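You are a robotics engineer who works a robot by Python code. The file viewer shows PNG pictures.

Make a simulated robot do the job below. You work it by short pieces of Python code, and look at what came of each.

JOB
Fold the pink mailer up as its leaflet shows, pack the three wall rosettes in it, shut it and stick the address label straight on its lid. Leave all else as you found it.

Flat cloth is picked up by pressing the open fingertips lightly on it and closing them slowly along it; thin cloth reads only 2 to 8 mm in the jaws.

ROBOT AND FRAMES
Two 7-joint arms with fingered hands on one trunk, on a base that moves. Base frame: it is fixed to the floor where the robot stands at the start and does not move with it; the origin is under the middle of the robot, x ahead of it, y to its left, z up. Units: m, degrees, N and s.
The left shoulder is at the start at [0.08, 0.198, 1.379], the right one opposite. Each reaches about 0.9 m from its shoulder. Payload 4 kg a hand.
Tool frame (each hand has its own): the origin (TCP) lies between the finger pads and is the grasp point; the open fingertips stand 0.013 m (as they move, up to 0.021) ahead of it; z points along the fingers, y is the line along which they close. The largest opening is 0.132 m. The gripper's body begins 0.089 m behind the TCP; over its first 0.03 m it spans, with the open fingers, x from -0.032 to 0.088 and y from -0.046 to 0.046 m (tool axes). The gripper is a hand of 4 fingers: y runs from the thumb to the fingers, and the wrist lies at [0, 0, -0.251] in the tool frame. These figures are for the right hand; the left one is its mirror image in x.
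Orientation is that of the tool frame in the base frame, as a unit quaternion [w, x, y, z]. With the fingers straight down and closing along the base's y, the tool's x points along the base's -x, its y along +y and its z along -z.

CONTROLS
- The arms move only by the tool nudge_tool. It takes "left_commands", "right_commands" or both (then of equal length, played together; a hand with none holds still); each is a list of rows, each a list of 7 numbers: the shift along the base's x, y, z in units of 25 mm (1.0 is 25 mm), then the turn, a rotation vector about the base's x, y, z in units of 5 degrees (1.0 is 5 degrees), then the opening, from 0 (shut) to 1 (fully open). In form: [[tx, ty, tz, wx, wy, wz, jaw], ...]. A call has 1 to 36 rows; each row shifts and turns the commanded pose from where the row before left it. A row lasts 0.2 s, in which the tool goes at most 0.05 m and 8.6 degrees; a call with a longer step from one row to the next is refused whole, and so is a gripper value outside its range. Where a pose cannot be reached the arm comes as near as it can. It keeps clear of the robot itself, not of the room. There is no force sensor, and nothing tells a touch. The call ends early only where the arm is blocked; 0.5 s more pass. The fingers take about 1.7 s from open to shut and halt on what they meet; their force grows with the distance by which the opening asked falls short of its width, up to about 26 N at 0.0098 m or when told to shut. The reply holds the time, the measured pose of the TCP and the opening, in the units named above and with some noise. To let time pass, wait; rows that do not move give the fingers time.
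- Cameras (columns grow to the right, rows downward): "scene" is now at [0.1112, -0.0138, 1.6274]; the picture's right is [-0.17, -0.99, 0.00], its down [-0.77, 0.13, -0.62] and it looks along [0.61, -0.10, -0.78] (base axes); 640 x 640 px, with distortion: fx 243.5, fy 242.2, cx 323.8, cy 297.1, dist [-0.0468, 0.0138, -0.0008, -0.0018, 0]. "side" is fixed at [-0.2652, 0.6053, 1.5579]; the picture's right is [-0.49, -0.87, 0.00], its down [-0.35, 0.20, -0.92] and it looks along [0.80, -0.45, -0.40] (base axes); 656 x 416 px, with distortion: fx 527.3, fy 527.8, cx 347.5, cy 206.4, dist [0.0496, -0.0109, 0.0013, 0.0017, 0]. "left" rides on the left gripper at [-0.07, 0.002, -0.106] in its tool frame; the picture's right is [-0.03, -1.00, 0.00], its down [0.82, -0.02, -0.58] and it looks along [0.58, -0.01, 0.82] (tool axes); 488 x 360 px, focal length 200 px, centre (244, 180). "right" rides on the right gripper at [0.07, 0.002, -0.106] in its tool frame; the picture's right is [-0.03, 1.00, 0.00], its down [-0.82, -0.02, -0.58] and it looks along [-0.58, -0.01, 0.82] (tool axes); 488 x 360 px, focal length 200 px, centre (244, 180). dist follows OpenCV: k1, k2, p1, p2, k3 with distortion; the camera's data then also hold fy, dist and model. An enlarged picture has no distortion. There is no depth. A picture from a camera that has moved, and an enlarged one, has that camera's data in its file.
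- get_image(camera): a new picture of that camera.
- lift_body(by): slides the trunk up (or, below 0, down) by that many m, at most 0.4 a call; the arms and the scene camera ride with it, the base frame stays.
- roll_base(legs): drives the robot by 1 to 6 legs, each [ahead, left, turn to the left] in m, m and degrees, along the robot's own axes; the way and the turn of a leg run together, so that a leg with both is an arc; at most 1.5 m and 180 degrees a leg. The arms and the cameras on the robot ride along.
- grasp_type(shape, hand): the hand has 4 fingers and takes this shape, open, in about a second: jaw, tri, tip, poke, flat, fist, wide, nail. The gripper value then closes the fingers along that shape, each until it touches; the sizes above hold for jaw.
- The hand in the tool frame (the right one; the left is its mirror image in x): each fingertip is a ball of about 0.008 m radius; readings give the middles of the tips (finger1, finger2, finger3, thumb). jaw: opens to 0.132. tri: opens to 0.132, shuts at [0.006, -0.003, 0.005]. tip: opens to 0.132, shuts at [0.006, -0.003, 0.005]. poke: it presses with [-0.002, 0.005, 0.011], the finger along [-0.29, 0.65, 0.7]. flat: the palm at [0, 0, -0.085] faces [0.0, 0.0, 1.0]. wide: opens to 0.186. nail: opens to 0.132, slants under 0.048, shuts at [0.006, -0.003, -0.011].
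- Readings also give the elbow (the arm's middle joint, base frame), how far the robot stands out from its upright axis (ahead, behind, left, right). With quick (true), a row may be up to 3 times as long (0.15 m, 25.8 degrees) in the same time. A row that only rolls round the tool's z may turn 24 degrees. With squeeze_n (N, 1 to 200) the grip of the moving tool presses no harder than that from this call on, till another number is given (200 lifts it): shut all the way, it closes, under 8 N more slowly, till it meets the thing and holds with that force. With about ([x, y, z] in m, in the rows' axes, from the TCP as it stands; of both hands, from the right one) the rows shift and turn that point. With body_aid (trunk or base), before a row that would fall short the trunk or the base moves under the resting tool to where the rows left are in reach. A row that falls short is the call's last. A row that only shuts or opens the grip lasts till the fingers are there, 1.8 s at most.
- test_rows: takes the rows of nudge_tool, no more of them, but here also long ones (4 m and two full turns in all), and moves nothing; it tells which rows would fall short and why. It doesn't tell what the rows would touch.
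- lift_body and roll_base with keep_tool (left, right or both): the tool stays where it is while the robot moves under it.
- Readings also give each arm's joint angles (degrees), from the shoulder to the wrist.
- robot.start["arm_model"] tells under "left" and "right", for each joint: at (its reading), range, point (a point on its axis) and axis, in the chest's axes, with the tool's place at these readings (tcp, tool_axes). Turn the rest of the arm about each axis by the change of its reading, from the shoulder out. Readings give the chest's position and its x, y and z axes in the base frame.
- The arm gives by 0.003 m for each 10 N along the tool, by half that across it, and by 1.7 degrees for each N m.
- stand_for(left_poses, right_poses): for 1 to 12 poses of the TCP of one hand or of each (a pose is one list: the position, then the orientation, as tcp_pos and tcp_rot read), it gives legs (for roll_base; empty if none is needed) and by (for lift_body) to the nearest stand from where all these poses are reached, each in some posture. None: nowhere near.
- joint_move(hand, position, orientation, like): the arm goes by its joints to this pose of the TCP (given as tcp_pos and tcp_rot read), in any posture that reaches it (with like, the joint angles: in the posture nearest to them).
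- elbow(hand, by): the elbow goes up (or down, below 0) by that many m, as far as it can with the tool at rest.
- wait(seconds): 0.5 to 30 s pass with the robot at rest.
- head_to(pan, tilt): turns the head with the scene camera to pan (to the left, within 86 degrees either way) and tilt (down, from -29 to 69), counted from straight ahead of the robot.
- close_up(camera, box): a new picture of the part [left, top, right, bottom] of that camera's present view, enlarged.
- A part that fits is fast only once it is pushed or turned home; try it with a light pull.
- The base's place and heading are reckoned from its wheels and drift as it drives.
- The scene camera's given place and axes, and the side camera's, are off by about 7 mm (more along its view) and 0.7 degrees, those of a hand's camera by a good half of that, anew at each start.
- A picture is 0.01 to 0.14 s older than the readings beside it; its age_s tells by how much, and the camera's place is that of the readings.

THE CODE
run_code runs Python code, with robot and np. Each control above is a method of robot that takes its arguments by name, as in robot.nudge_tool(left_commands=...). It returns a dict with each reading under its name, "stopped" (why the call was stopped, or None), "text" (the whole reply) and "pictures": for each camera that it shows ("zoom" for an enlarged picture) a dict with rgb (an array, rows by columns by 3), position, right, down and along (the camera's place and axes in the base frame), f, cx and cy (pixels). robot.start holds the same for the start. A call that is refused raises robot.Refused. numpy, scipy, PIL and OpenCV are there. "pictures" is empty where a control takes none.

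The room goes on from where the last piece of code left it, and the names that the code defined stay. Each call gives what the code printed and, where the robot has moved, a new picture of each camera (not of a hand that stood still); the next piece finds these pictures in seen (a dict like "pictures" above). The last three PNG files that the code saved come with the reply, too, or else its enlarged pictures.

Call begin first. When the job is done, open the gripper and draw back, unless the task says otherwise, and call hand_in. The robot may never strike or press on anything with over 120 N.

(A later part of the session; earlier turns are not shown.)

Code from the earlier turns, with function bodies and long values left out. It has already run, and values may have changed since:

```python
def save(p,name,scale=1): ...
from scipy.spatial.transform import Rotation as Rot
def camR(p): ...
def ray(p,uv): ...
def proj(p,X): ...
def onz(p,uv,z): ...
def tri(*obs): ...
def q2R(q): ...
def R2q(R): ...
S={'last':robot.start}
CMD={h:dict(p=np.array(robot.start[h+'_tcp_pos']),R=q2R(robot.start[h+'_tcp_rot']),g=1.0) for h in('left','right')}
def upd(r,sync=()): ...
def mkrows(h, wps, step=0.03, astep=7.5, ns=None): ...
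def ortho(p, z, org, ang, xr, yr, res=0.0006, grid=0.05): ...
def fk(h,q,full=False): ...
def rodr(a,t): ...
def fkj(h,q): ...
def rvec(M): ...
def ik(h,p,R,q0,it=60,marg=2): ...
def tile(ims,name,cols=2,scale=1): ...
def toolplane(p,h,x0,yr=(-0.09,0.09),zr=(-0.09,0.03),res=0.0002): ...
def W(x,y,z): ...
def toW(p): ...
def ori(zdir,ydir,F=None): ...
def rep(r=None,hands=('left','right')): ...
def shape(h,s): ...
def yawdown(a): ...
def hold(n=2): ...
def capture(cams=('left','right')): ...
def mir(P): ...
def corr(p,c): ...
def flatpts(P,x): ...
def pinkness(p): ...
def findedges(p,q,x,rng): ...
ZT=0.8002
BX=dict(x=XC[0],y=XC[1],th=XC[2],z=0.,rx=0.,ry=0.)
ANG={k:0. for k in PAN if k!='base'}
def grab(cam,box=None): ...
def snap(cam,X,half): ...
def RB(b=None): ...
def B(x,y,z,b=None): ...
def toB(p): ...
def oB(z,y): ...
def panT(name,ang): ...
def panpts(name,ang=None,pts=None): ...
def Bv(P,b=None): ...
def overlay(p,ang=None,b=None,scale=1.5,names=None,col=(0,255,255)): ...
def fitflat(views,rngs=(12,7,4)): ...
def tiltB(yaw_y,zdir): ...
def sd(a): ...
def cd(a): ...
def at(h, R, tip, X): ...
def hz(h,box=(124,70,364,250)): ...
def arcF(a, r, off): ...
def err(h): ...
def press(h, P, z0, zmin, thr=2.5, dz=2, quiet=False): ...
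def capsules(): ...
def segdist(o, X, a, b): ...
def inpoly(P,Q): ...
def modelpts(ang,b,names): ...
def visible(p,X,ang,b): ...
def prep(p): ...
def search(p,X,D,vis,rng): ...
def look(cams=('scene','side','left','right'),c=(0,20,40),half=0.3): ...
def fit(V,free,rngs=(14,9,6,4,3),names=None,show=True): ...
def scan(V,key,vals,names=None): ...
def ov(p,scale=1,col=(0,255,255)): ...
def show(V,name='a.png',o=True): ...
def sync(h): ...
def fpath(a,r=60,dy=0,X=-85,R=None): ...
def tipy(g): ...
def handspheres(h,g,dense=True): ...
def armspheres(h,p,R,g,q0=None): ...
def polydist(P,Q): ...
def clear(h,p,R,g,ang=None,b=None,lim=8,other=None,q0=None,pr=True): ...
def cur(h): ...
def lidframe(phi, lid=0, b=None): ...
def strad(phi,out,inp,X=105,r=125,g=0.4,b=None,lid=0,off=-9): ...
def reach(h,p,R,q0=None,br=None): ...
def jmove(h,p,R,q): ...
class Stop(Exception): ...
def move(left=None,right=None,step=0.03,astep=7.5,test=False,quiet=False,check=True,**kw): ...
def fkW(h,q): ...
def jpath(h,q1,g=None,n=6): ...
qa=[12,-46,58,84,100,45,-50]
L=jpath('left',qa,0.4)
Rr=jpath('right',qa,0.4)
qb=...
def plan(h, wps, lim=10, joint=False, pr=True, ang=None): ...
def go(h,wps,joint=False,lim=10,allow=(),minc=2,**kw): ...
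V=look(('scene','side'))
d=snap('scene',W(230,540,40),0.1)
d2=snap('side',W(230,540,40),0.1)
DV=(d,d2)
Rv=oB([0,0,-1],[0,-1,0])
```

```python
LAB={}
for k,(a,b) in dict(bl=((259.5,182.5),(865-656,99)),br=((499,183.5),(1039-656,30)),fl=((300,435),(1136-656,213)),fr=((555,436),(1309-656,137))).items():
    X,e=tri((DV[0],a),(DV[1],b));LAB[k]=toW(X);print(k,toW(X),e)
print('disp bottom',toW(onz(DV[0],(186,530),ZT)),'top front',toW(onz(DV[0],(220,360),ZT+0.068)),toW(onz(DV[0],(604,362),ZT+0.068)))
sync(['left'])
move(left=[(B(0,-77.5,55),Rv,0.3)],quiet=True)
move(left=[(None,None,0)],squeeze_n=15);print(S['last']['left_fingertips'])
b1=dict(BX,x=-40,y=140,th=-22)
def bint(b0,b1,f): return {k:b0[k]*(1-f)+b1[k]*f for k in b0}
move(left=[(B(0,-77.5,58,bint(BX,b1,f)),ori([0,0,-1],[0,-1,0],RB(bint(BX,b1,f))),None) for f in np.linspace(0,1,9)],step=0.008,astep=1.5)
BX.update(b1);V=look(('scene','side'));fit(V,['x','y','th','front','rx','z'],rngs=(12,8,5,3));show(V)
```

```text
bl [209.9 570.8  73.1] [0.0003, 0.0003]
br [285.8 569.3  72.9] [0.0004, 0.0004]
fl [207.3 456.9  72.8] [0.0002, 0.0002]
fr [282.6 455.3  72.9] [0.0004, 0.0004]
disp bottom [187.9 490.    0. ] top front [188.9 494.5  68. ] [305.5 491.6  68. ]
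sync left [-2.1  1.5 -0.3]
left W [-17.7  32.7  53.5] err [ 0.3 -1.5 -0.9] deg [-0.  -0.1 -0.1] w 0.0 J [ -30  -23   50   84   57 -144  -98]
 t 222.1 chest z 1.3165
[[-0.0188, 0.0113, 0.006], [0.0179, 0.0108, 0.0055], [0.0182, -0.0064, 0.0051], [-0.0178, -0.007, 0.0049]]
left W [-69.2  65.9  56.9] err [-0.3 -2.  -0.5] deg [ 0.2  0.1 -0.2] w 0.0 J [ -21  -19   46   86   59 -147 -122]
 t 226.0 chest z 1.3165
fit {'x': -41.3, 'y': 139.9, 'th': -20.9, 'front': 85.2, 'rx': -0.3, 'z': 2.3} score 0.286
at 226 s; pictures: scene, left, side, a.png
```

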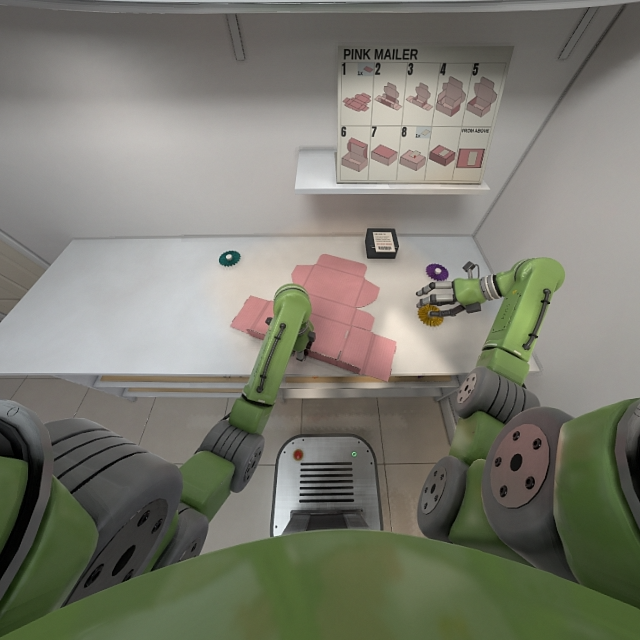

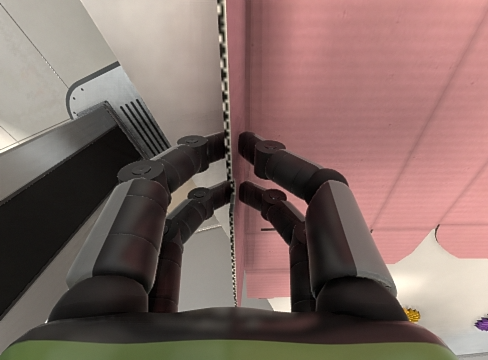

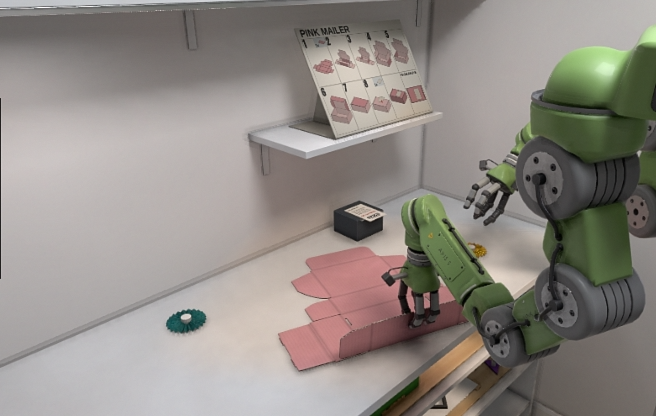

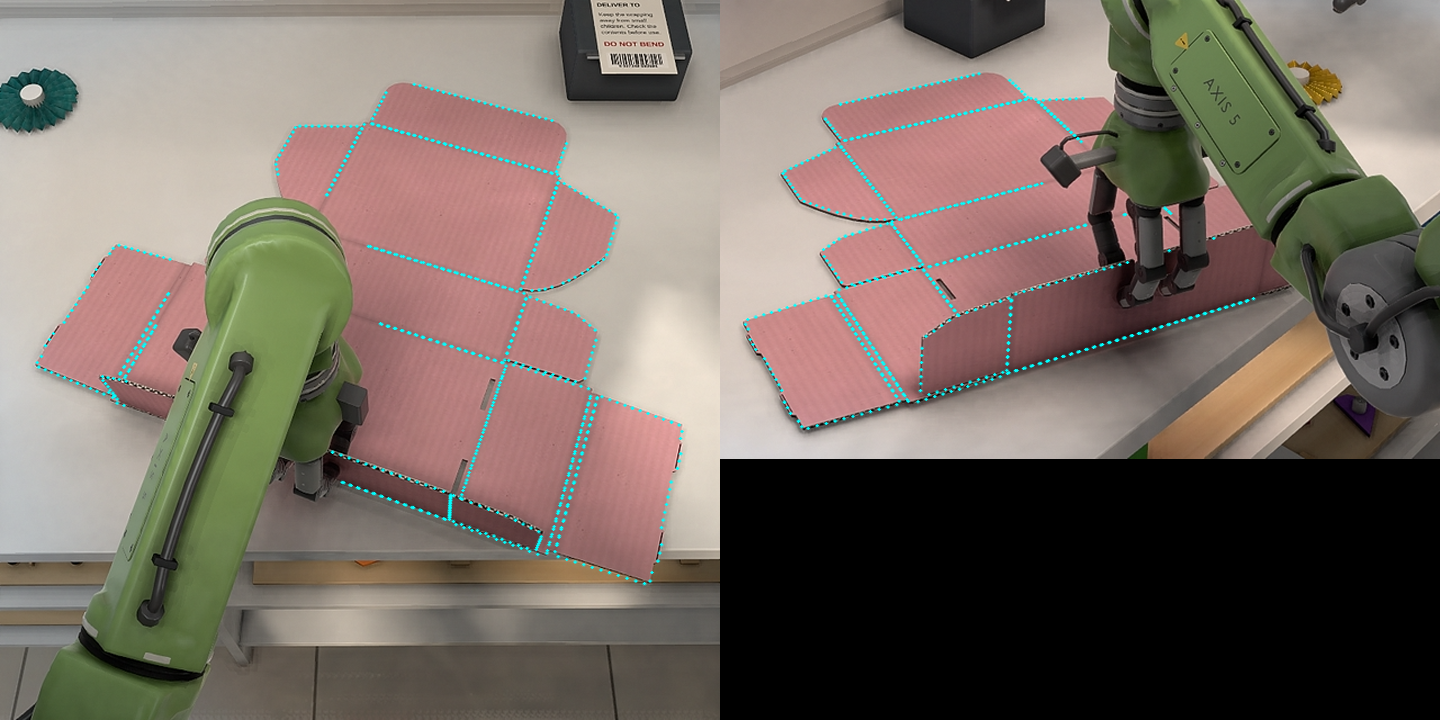

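```python
BX.update(z=0,rx=0);B0=dict(BX)
def liftpose(a): # blank tilted by a about the tuck's far edge
    b=dict(B0);c=B(0,373-373*cd(a),373*sd(a),B0);w=toW(c);b.update(x=w[0],y=w[1],z=w[2],rx=-a);return b
bl=liftpose(12.5)
for dz in(0,0.03,0.06):
    S['dz']=dz
    print(dz,reach('left',B(0,-77.5,55,bl),CMD['left']['R']))
    for out in(25,35):
        p,R,g=strad(8,out,0,X=122,r=122,b=B0);print(toB(p),end=' ');clear('right',p,R,g,None,bl,lim=4,other=(B(0,-77.5,55,bl),CMD['left']['R'],0))
S['dz']=0
```

```text
0 (True, array([ -21.,  -24.,   78.,   64.,   72., -162., -109.]))
[112.  193.3  42. ] right reach [ 17  14  31  30  95 -92  98] {'wingR:Pp': 1, 'TABLE:Ptip': -2, 'TABLE:Pd': -1, 'TABLE:Pm': 0, 'TABLE:Pp': 3}
[106.4 193.6  39.8] right reach [ 14   8  38  36  83 -90 107] {'wingR:Pm': 1, 'wingR:Pp': -3, 'TABLE:Ptip': -2, 'TABLE:Pd': 0}
0.03 (True, array([ -21.,  -19.,   63.,   74.,   72., -162., -109.]))
[112.  193.3  42. ] right reach [ 17  20  23  26  95 -89  91] {'wingR:Pp': 1, 'TABLE:Ptip': -2, 'TABLE:Pd': -1, 'TABLE:Pm': 0, 'TABLE:Pp': 3}
[106.4 193.6  39.8] right reach [ 14  13  31  33  83 -86 101] {'wingR:Pm': 1, 'wingR:Pp': -3, 'TABLE:Ptip': -2, 'TABLE:Pd': 0}
0.06 (True, array([ -21.,  -16.,   54.,   78.,   66., -155., -115.]))
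[112.  193.3  42. ] right reach [ 17  30  11  19  96 -86  81] {'wingR:Pp': 1, 'TABLE:Ptip': -2, 'TABLE:Pd': -1, 'TABLE:Pm': 0, 'TABLE:Pp': 3}
[106.4 193.6  39.8] right reach [ 14  18  24  29  83 -82  94] {'wingR:Pm': 1, 'wingR:Pp': -3, 'TABLE:Ptip': -2, 'TABLE:Pd': 0}
at 226 s; pictures: none, as the robot has not moved
```

```python
r=robot.lift_body(by=0.02,keep_tool='both');upd(r)
move(left=[(B(0,-77.5,55,liftpose(a)),None,None) for a in np.linspace(1,13,7)],step=0.01)
BX.update(liftpose(13));V=look();fit(V,['x','y','th','z','rx','ry','front','back','lid'],rngs=(14,10,7,5,3));show(V)
print(toW(Bv(panpts('wingR'))[0]),[toW(p)[2] for p in Bv(panpts('wingR'))])
```

```text
left W [-61.1  88.1 154.8] err [-1.  -1.7 -0.1] deg [ 0.2  0.3 -0.3] w 0.0 J [ -21  -24   70   68   62 -151 -119]
 t 230.1 chest z 1.3586
fit {'x': -35.0, 'y': 154.6, 'th': -21.2, 'z': 82.5, 'rx': -13.7, 'ry': 0.4, 'front': 78.2, 'back': 0.5, 'lid': 1.1} score 0.245
[119.3 257.4  46.7] [np.float64(46.7), np.float64(46.3), np.float64(45.1), np.float64(42.6), np.float64(38.9), np.float64(32.9), np.float64(21.7), np.float64(17.2)]
at 230 s; pictures: scene, left, side, a.png
```

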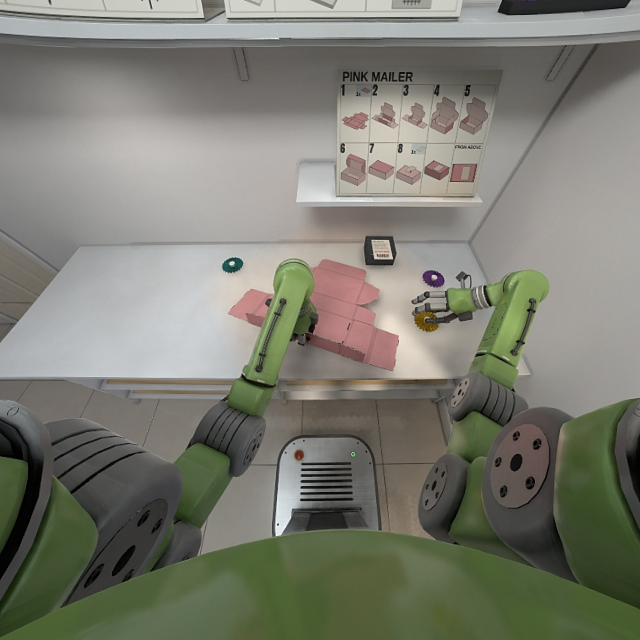

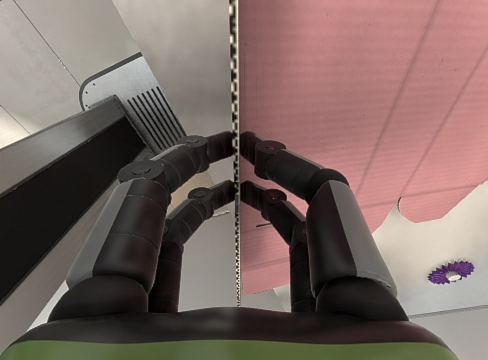

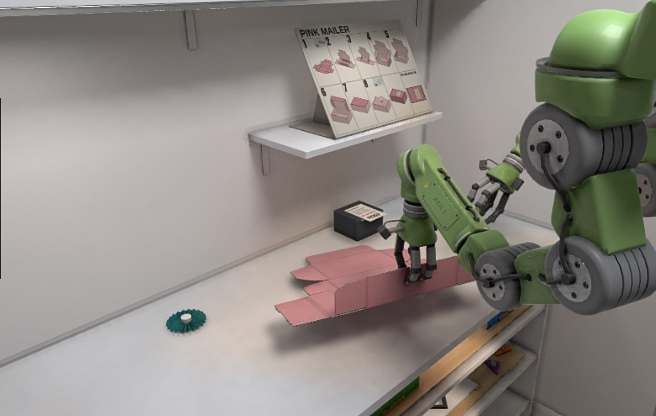

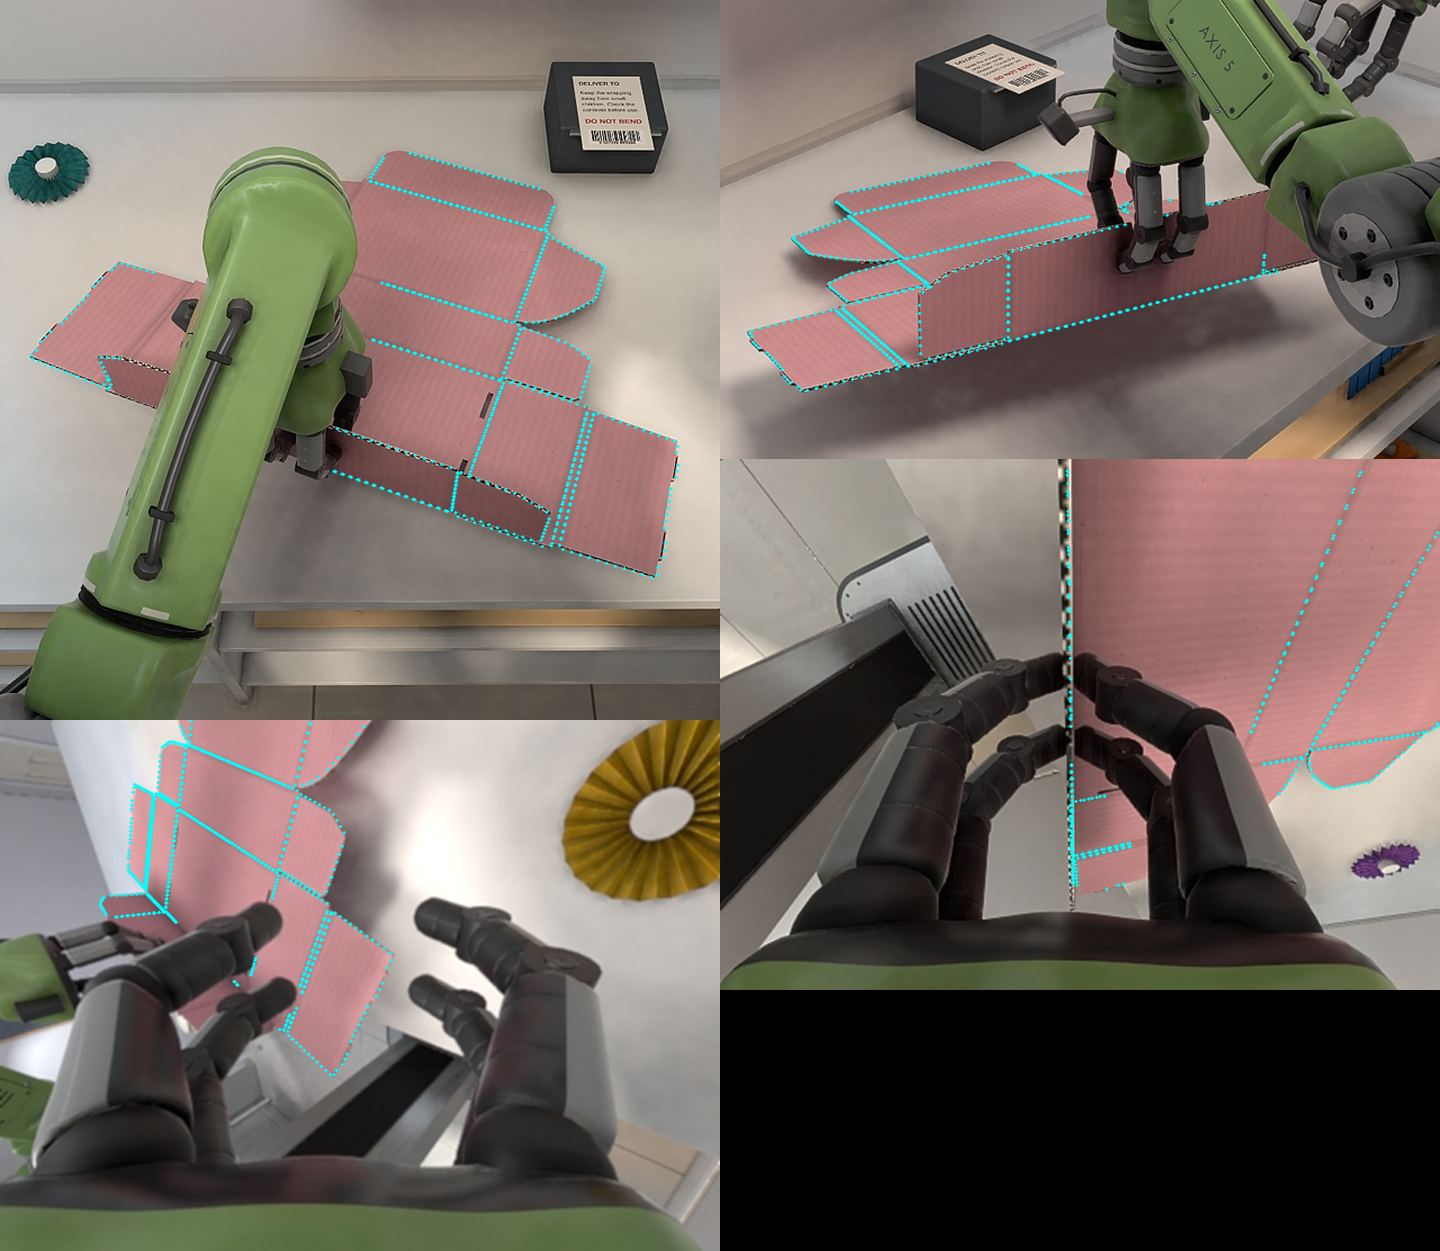

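```python
p,R,g=strad(0,25,0,X=116,r=118,b=B0,off=17)
pa=p+RB(B0).apply([0.085,0,0])
go('right',[(pa+[0,0,0.07],R,0.4)],joint=True)
go('right',[(pa,R,0.4)],step=0.015)
go('right',[(p,R,0.4)],step=0.01,allow=('wingR',))
V=look();show(V)
```

```text
right W [208.4 253.2 119.3] err [ 1.9  0.4 -1.6] deg [0.  0.  0.3] w 0.0536 J [  26   13   41   25  100 -111  113]
 t 231.9 chest z 1.3535
plan right [  26   27   20   18   97 -102   97] {'TABLE:Ptip': 10}
right W [206.7 252.8  51.3] err [0.3 0.  0.4] deg [ 0.1 -0.   0.3] w 0.0536 J [  26   25   23   20   97 -103   99]
 t 233.3 chest z 1.3487
plan right [ 16  25  22  21  96 -92  99] {'TABLE:Ptip': 10, 'wingR:Ptip': 10, 'wingR:Pd': 7, 'wingR:Pm': 2, 'wingR:Pp': -2}
right W [126.6 282.5  50.7] err [-0.4 -0.7 -0.4] deg [ 0.  -0.3  0.1] w 0.0536 J [ 16  23  23  24  95 -93 101]
 t 235.5 chest z 1.3435
at 235 s; pictures: scene, right, side, a.png
```

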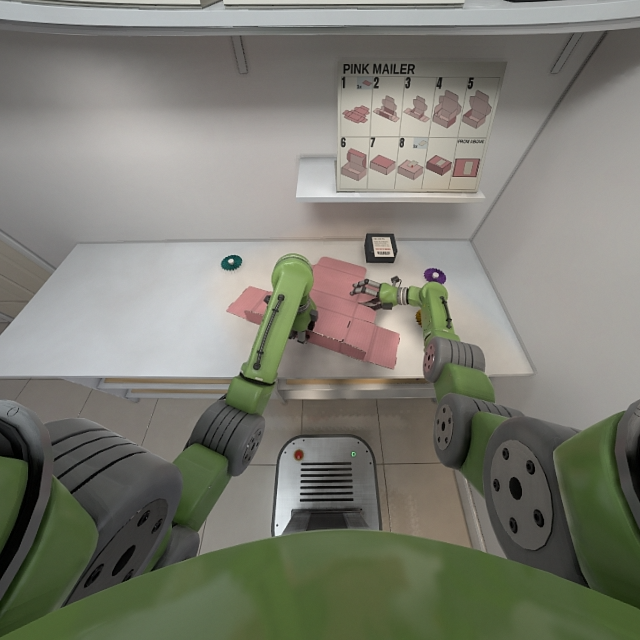

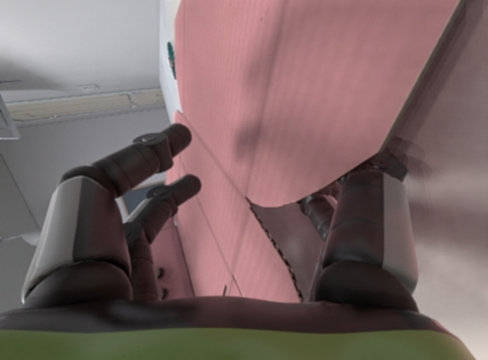

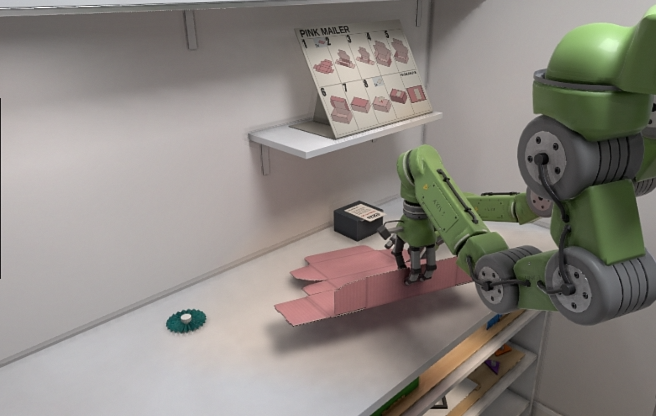

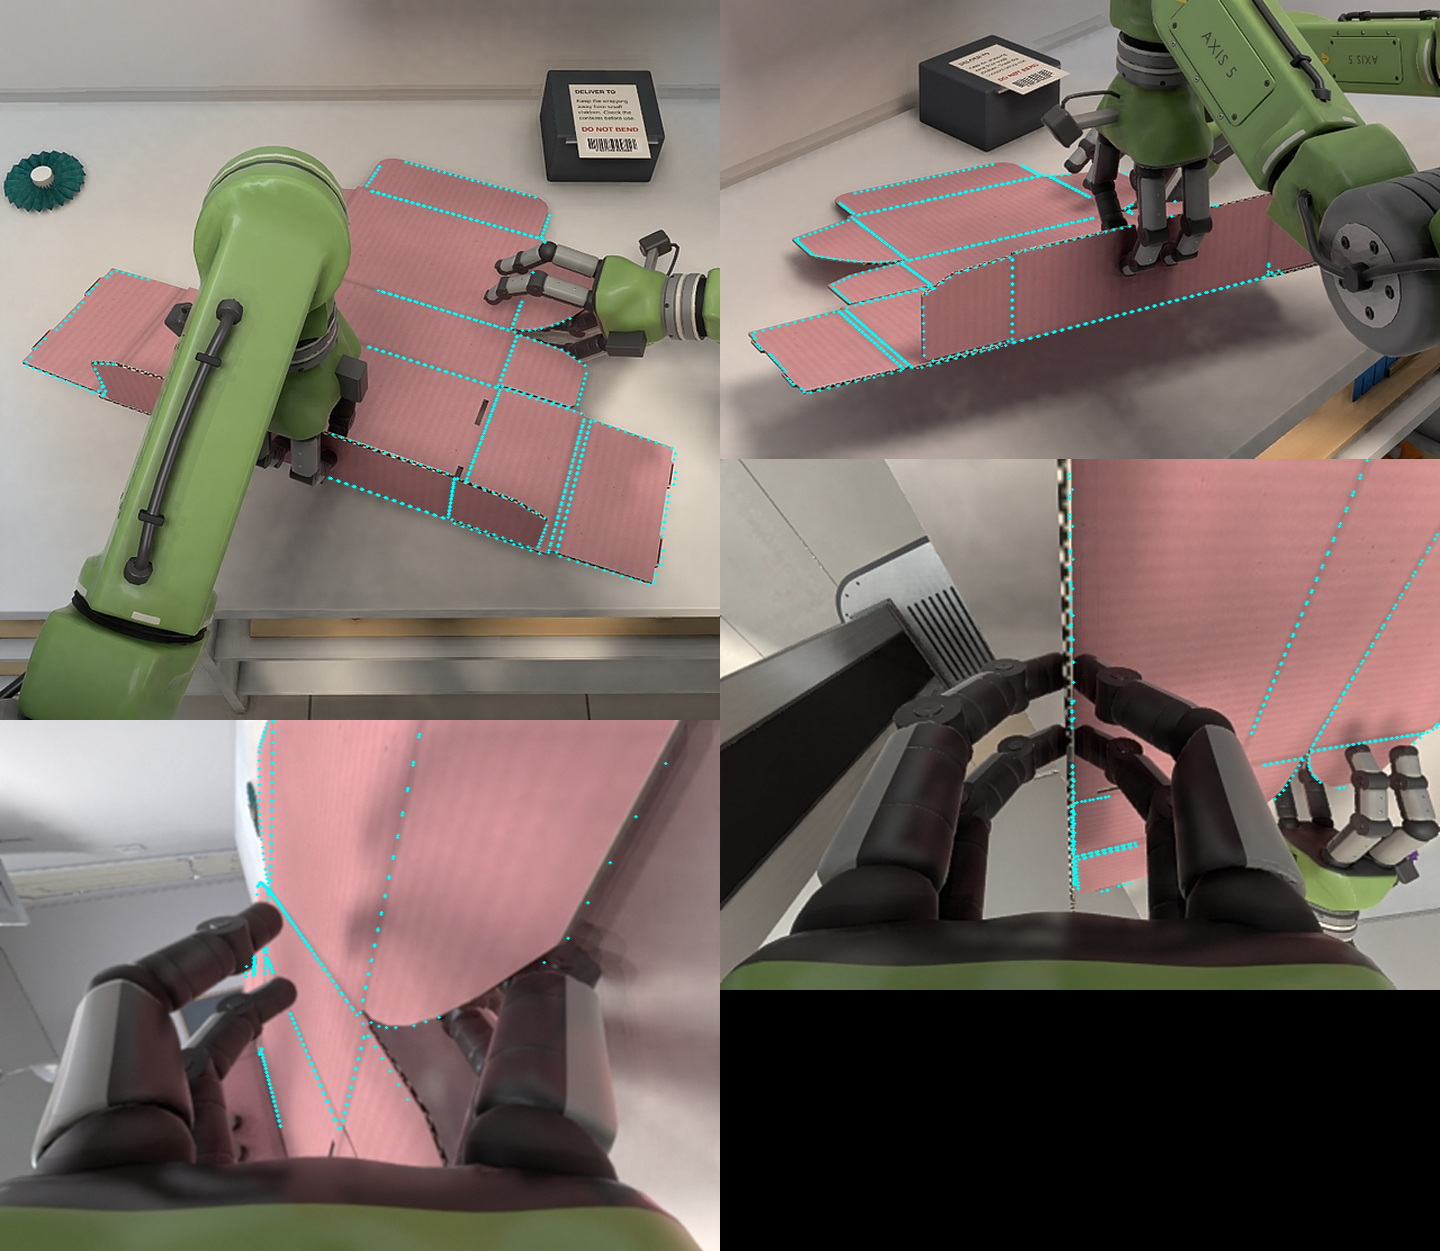

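```python
move(left=[(B(0,-77.5,55,liftpose(a)),None,None) for a in np.linspace(12,2,6)]+[(B(0,-80,55,B0),None,None)],step=0.01)
move(left=[(None,None,0.3)],squeeze_n=200,quiet=True)
move(left=[(B(0,-80,125,B0),None,None)],quiet=True)
BX.update(B0);BX.update(z=9,rx=7);ANG.update(front=88,back=0,lid=0)
V=look();fit(V,['x','y','th','z','rx','ry','front','back','lid','wingR'],rngs=(14,10,7,5,3));show(V)
```

```text
left W [-70.   64.8  55.2] err [-0.2 -0.4  0.2] deg [ 0.1 -0.1  0.1] w 0.0 J [ -21  -26   56   75   48 -132 -133]
 t 238.4 chest z 1.3412
fit {'x': -43.2, 'y': 137.8, 'th': -19.7, 'z': 12.8, 'rx': 5.8, 'ry': -1.2, 'front': 89.9, 'back': -4.8, 'lid': 3.8, 'wingR': 1.7} score 0.233
at 241 s; pictures: scene, left, side, a.png
```

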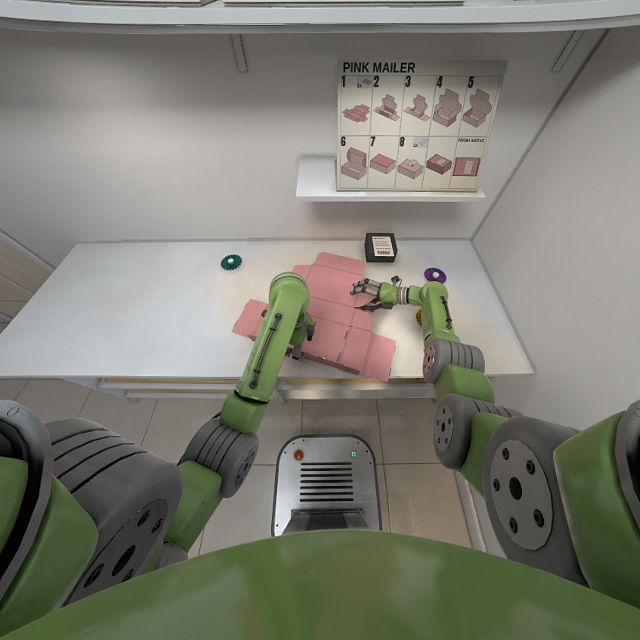

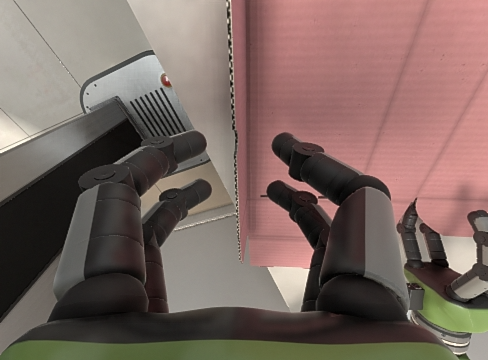

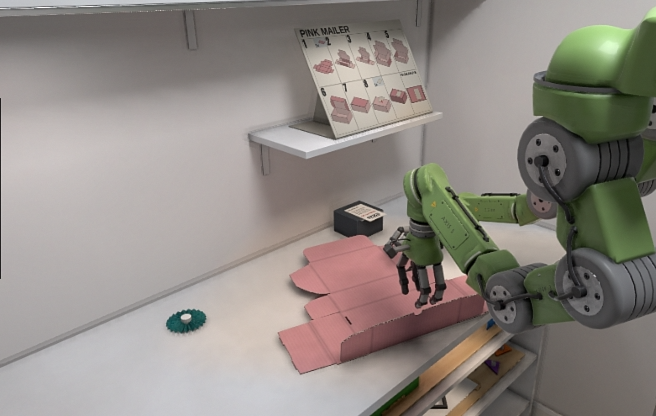

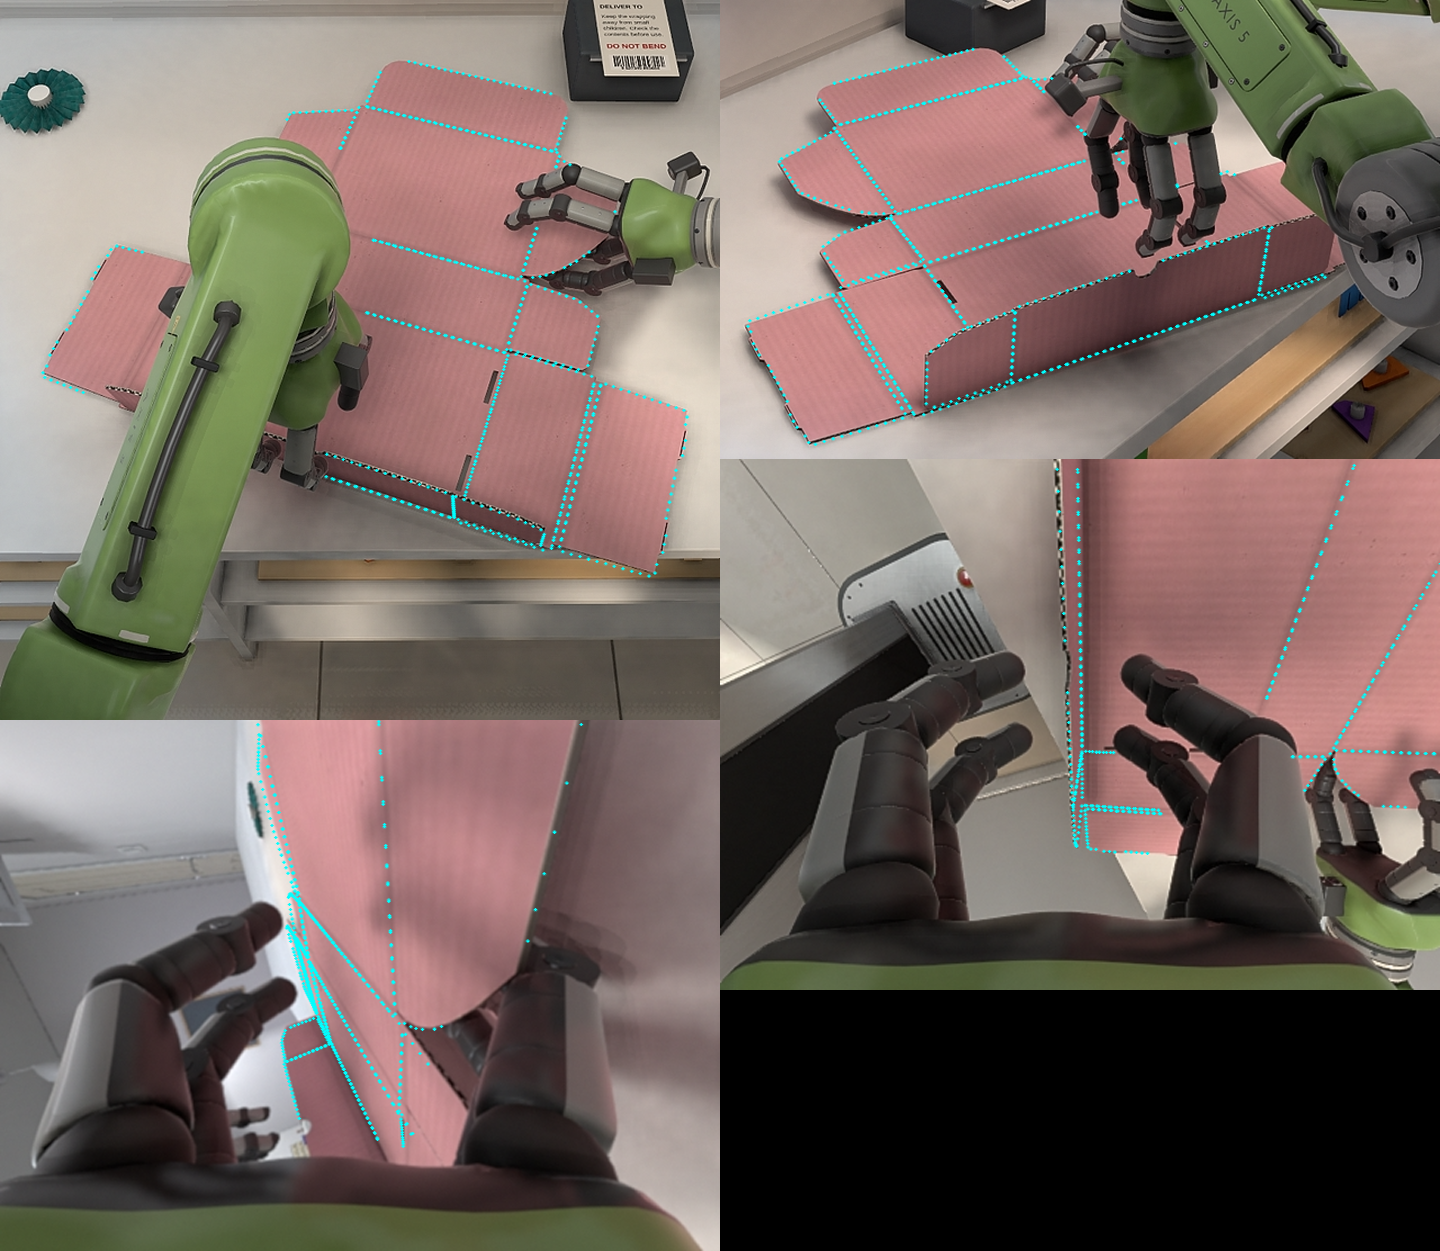

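```python
BX.update(z=0,rx=0,ry=0,y=139);ANG.update(front=88,back=10,lid=0,wingR=0)
Rh=oB([0,0,-1],[1,0,0])
go('left',[(B(10,-10,125),oB([0,0,-1],[1,-1,0]),1),(B(10,-10,100),Rh,1),(B(10,-10,40),Rh,1)])
move(left=[(B(10,-10,14),None,None)],step=0.006,quiet=True)
press('left',lambda z:B(10,-10,z),12,0,thr=7)
V=look();fit(V,['x','y','th','back','lid','wingR'],rngs=(10,7,5,3))
def sp(phi): return strad(phi,np.interp(phi,[12,40],[25,12]),np.interp(phi,[30,90],[0,15]),X=np.interp(phi,[12,40],[116,104]),r=118,g=np.interp(phi,[12,40],[0.4,0.3]),off=-9)
clear('right',*sp(50),ang=dict(back=50),other=cur('left'));clear('right',*sp(90),ang=dict(back=90),other=cur('left'))
move(right=[sp(a) for a in range(14,51,4)]);rep()
ANG['back']=50;V=look();scan(V,'back',range(30,60,3),['back','eBL','eBR']);scan(V,'lid',range(-6,24,3));fit(V,['x','y','th','back','lid','wingR'],rngs=(7,5,3));show(V)
```

```text
left W [-38.3 123.8  37.1] err [-1.1 -2.4 -2.9] deg [-0.3 -0.1  0.1] w 0.1312 J [ -22  -15   65   46   40 -118  -48]
 t 244.7 chest z 1.3398
press left z 6 err [-0.   0.1  7.7]
fit {'x': -42.0, 'y': 140.4, 'th': -19.7, 'back': 14.9, 'lid': -0.4, 'wingR': 2.1} score 0.247
right reach [ 17   1  31  47 109 -95  58] {'lid:Ptip': 0, 'lid:Pd': 0, 'wingR:Ptip': 0, 'wingR:Pd': 0, 'wingR:Pm': 3, 'wingR:Pp': -6}
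right reach [ 15 -24  37  75 101 -87  24] {'lid:Ptip': 0, 'lid:Pd': 0, 'wingR:Ptip': 0, 'wingR:Pd': 1, 'wingR:Pm': 3, 'wingR:Pp': -9}
right W [100.6 231.9 104.3] err [-0.6 -2.8  0.6] deg [ 0.2 -0.1 -0.2] w 0.0417 J [ 17   0  29  51 109 -96  59]
 t 251.4 chest z 1.3396
left W [-37.5 126.3  14.5] err [-0.3  0.1  8.5] deg [0.4 0.  0.2] w 0.1319 J [ -22  -12   60   44   37 -112  -51]
right W [100.6 231.9 104.3] err [-0.6 -2.8  0.6] deg [ 0.2 -0.1 -0.2] w 0.0417 J [ 17   0  29  51 109 -96  59]
 t 251.4 chest z 1.3396
fit {'x': -42.1, 'y': 141.5, 'th': -19.3, 'back': 47.3, 'lid': 6.7, 'wingR': 4.5} score 0.25
at 251 s; pictures: scene, right, left, side, a.png
```

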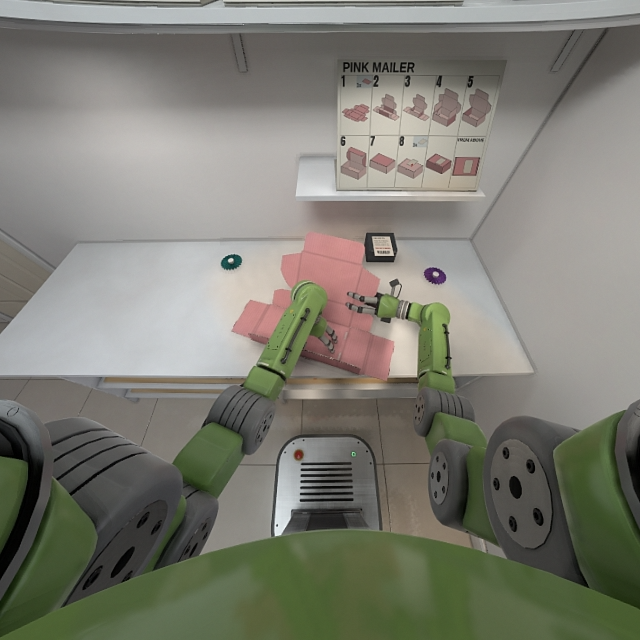

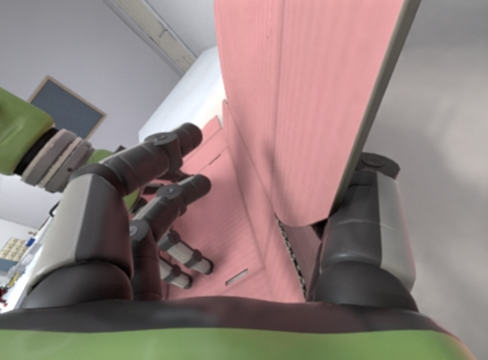

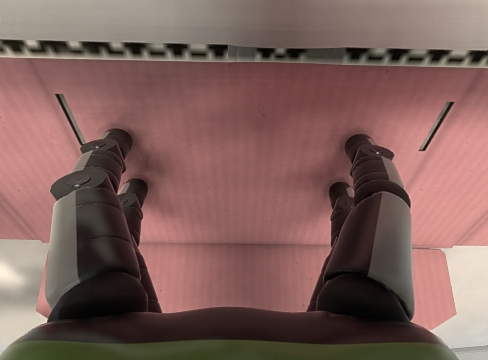

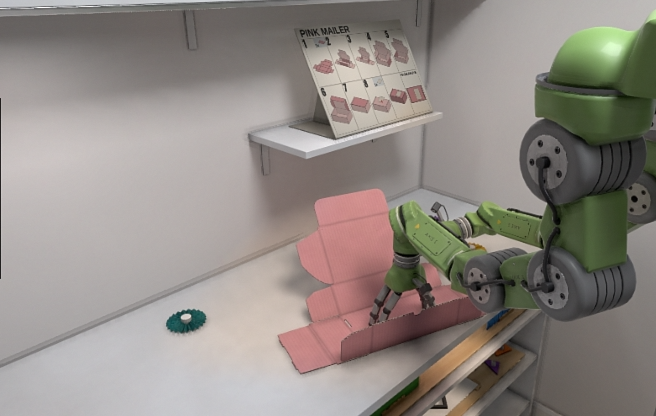

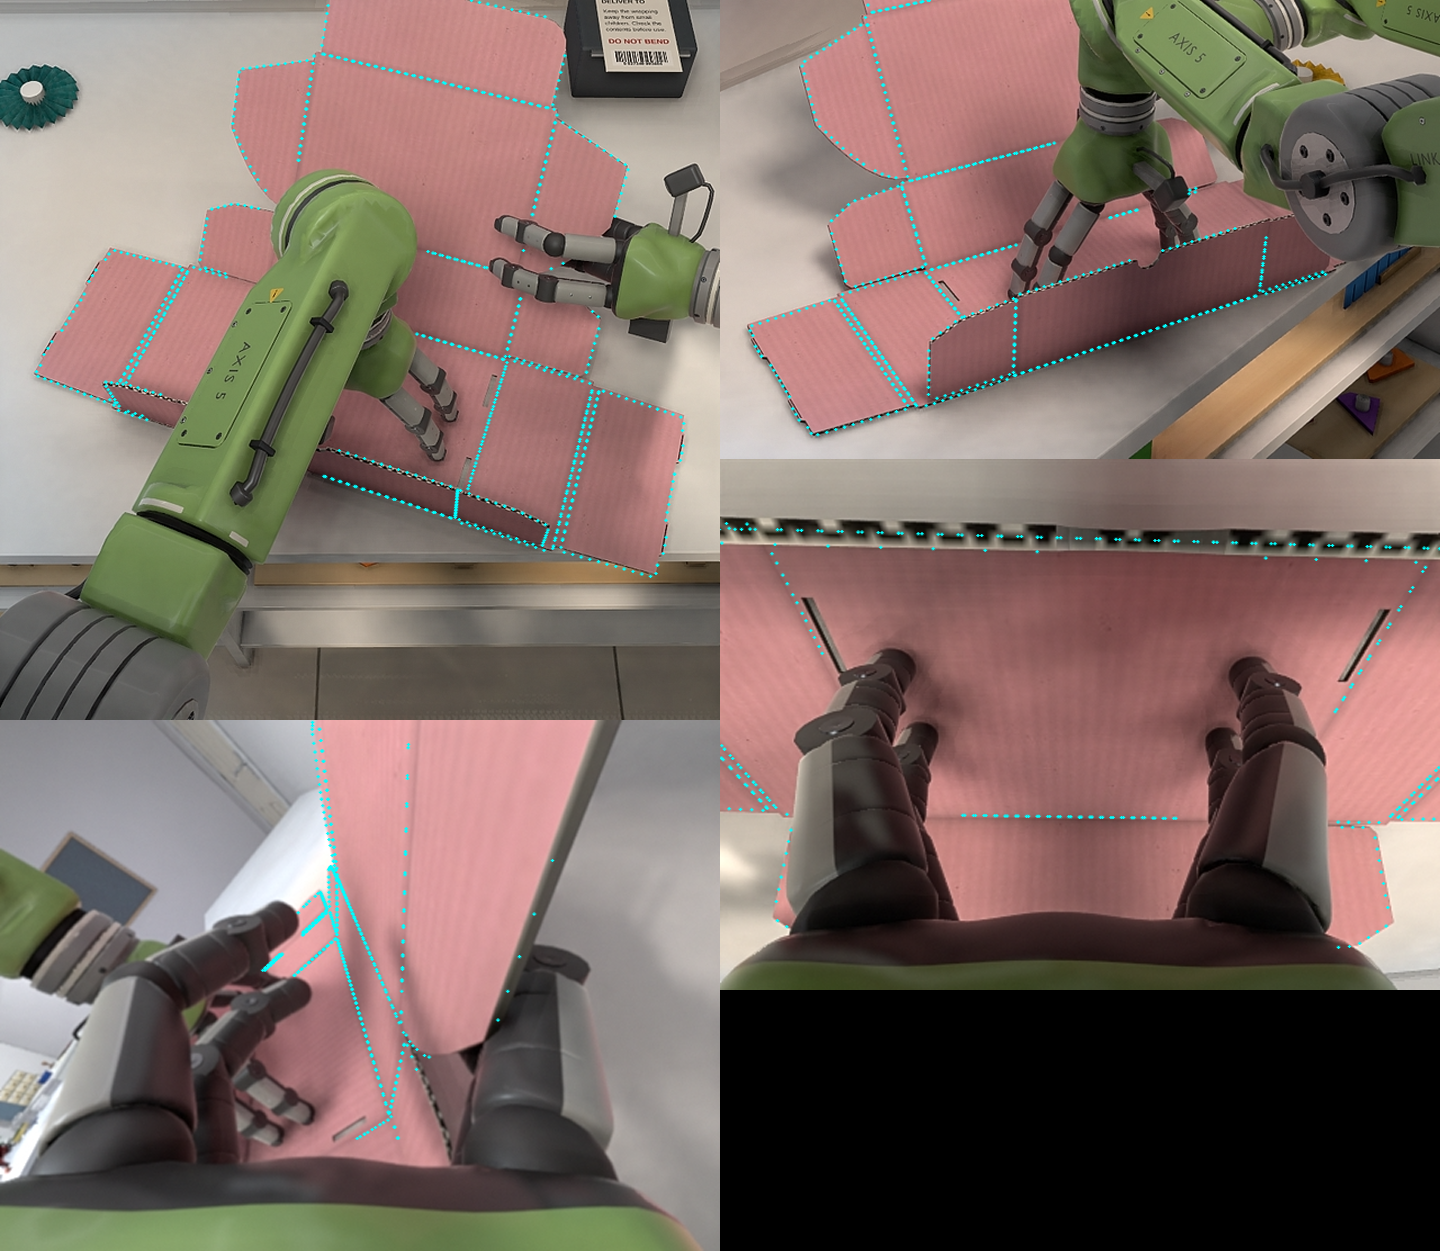

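```python
def sp(phi): return strad(phi,np.interp(phi,[50,90],[12,8]),np.interp(phi,[30,90],[0,10]),X=np.interp(phi,[50,90],[104,108]),r=np.interp(phi,[50,90],[118,112]),g=0.3,off=-9)
for a in(90,95,100):
    clear('left',*cur('left'),ang=dict(back=a-3,lid=10),lim=5);clear('right',*sp(a),ang=dict(back=a),other=cur('left'))
move(right=[sp(a) for a in range(54,96,4)]);rep()
ANG['back']=90;V=look(c=(0,20,110),half=0.32);scan(V,'back',range(75,100,3),['back','eBL','eBR']);scan(V,'lid',range(-6,24,3));fit(V,['x','y','th','back','lid','wingR','tuck'],rngs=(7,5,3));show(V)
```

```text
left reach [ -22  -11   59   44   36 -111  -52] {'base:Ptip': -9, 'base:Pd': -3, 'base:Mtip': -9, 'base:Md': -3, 'TABLE:Ptip': -7, 'TABLE:Pd': -1, 'TABLE:Mtip': -7, 'TABLE:Md': -1}
right reach [ 17 -16  30  70 110 -95  23] {'lid:Ptip': 3, 'lid:Pd': 6, 'wingR:Ptip': 2, 'wingR:Pd': 4, 'wingR:Pp': 6}
left reach [ -22  -11   59   44   36 -111  -52] {'base:Ptip': -9, 'base:Pd': -3, 'base:Mtip': -9, 'base:Md': -3, 'lid:body': 4, 'tuck:body': -9, 'tuck:forearm': -3, 'TABLE:Ptip': -7, 'TABLE:Pd': -1, 'TABLE:Mtip': -7, 'TABLE:Md': -1}
right reach [ 17 -18  29  72 110 -94  17] {'lid:Ptip': 3, 'lid:Pd': 6, 'wingR:Ptip': 2, 'wingR:Pd': 4, 'wingR:Pp': 6}
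left reach [ -22  -11   59   44   36 -111  -52] {'base:Ptip': -9, 'base:Pd': -3, 'base:Mtip': -9, 'base:Md': -3, 'lid:body': -14, 'tuck:body': -33, 'tuck:forearm': -27, 'TABLE:Ptip': -7, 'TABLE:Pd': -1, 'TABLE:Mtip': -7, 'TABLE:Md': -1}
right reach [ 17 -20  28  74 111 -93  10] {'lid:Ptip': 3, 'lid:Pd': 6, 'wingR:Ptip': 2, 'wingR:Pd': 4, 'wingR:Pp': 6}
right W [ 76.3 150.1 112.4] err [-0.7 -1.5  0.8] deg [-0.1 -0.4 -0.2] w 0.0408 J [ 17 -19  29  73 109 -94  18]
 t 254.1 chest z 1.3385
left W [-37.7 126.3  14.3] err [-0.5  0.1  8.3] deg [ 0.3 -0.1  0.2] w 0.1305 J [ -22  -12   60   44   37 -112  -51]
right W [ 76.3 150.1 112.4] err [-0.7 -1.5  0.8] deg [-0.1 -0.4 -0.2] w 0.0408 J [ 17 -19  29  73 109 -94  18]
 t 254.1 chest z 1.3385
fit {'x': -42.1, 'y': 141.5, 'th': -19.2, 'back': 93.5, 'lid': 4.8, 'wingR': 3.7, 'tuck': 1.0} score 0.295
at 254 s; pictures: scene, right, side, a.png
```

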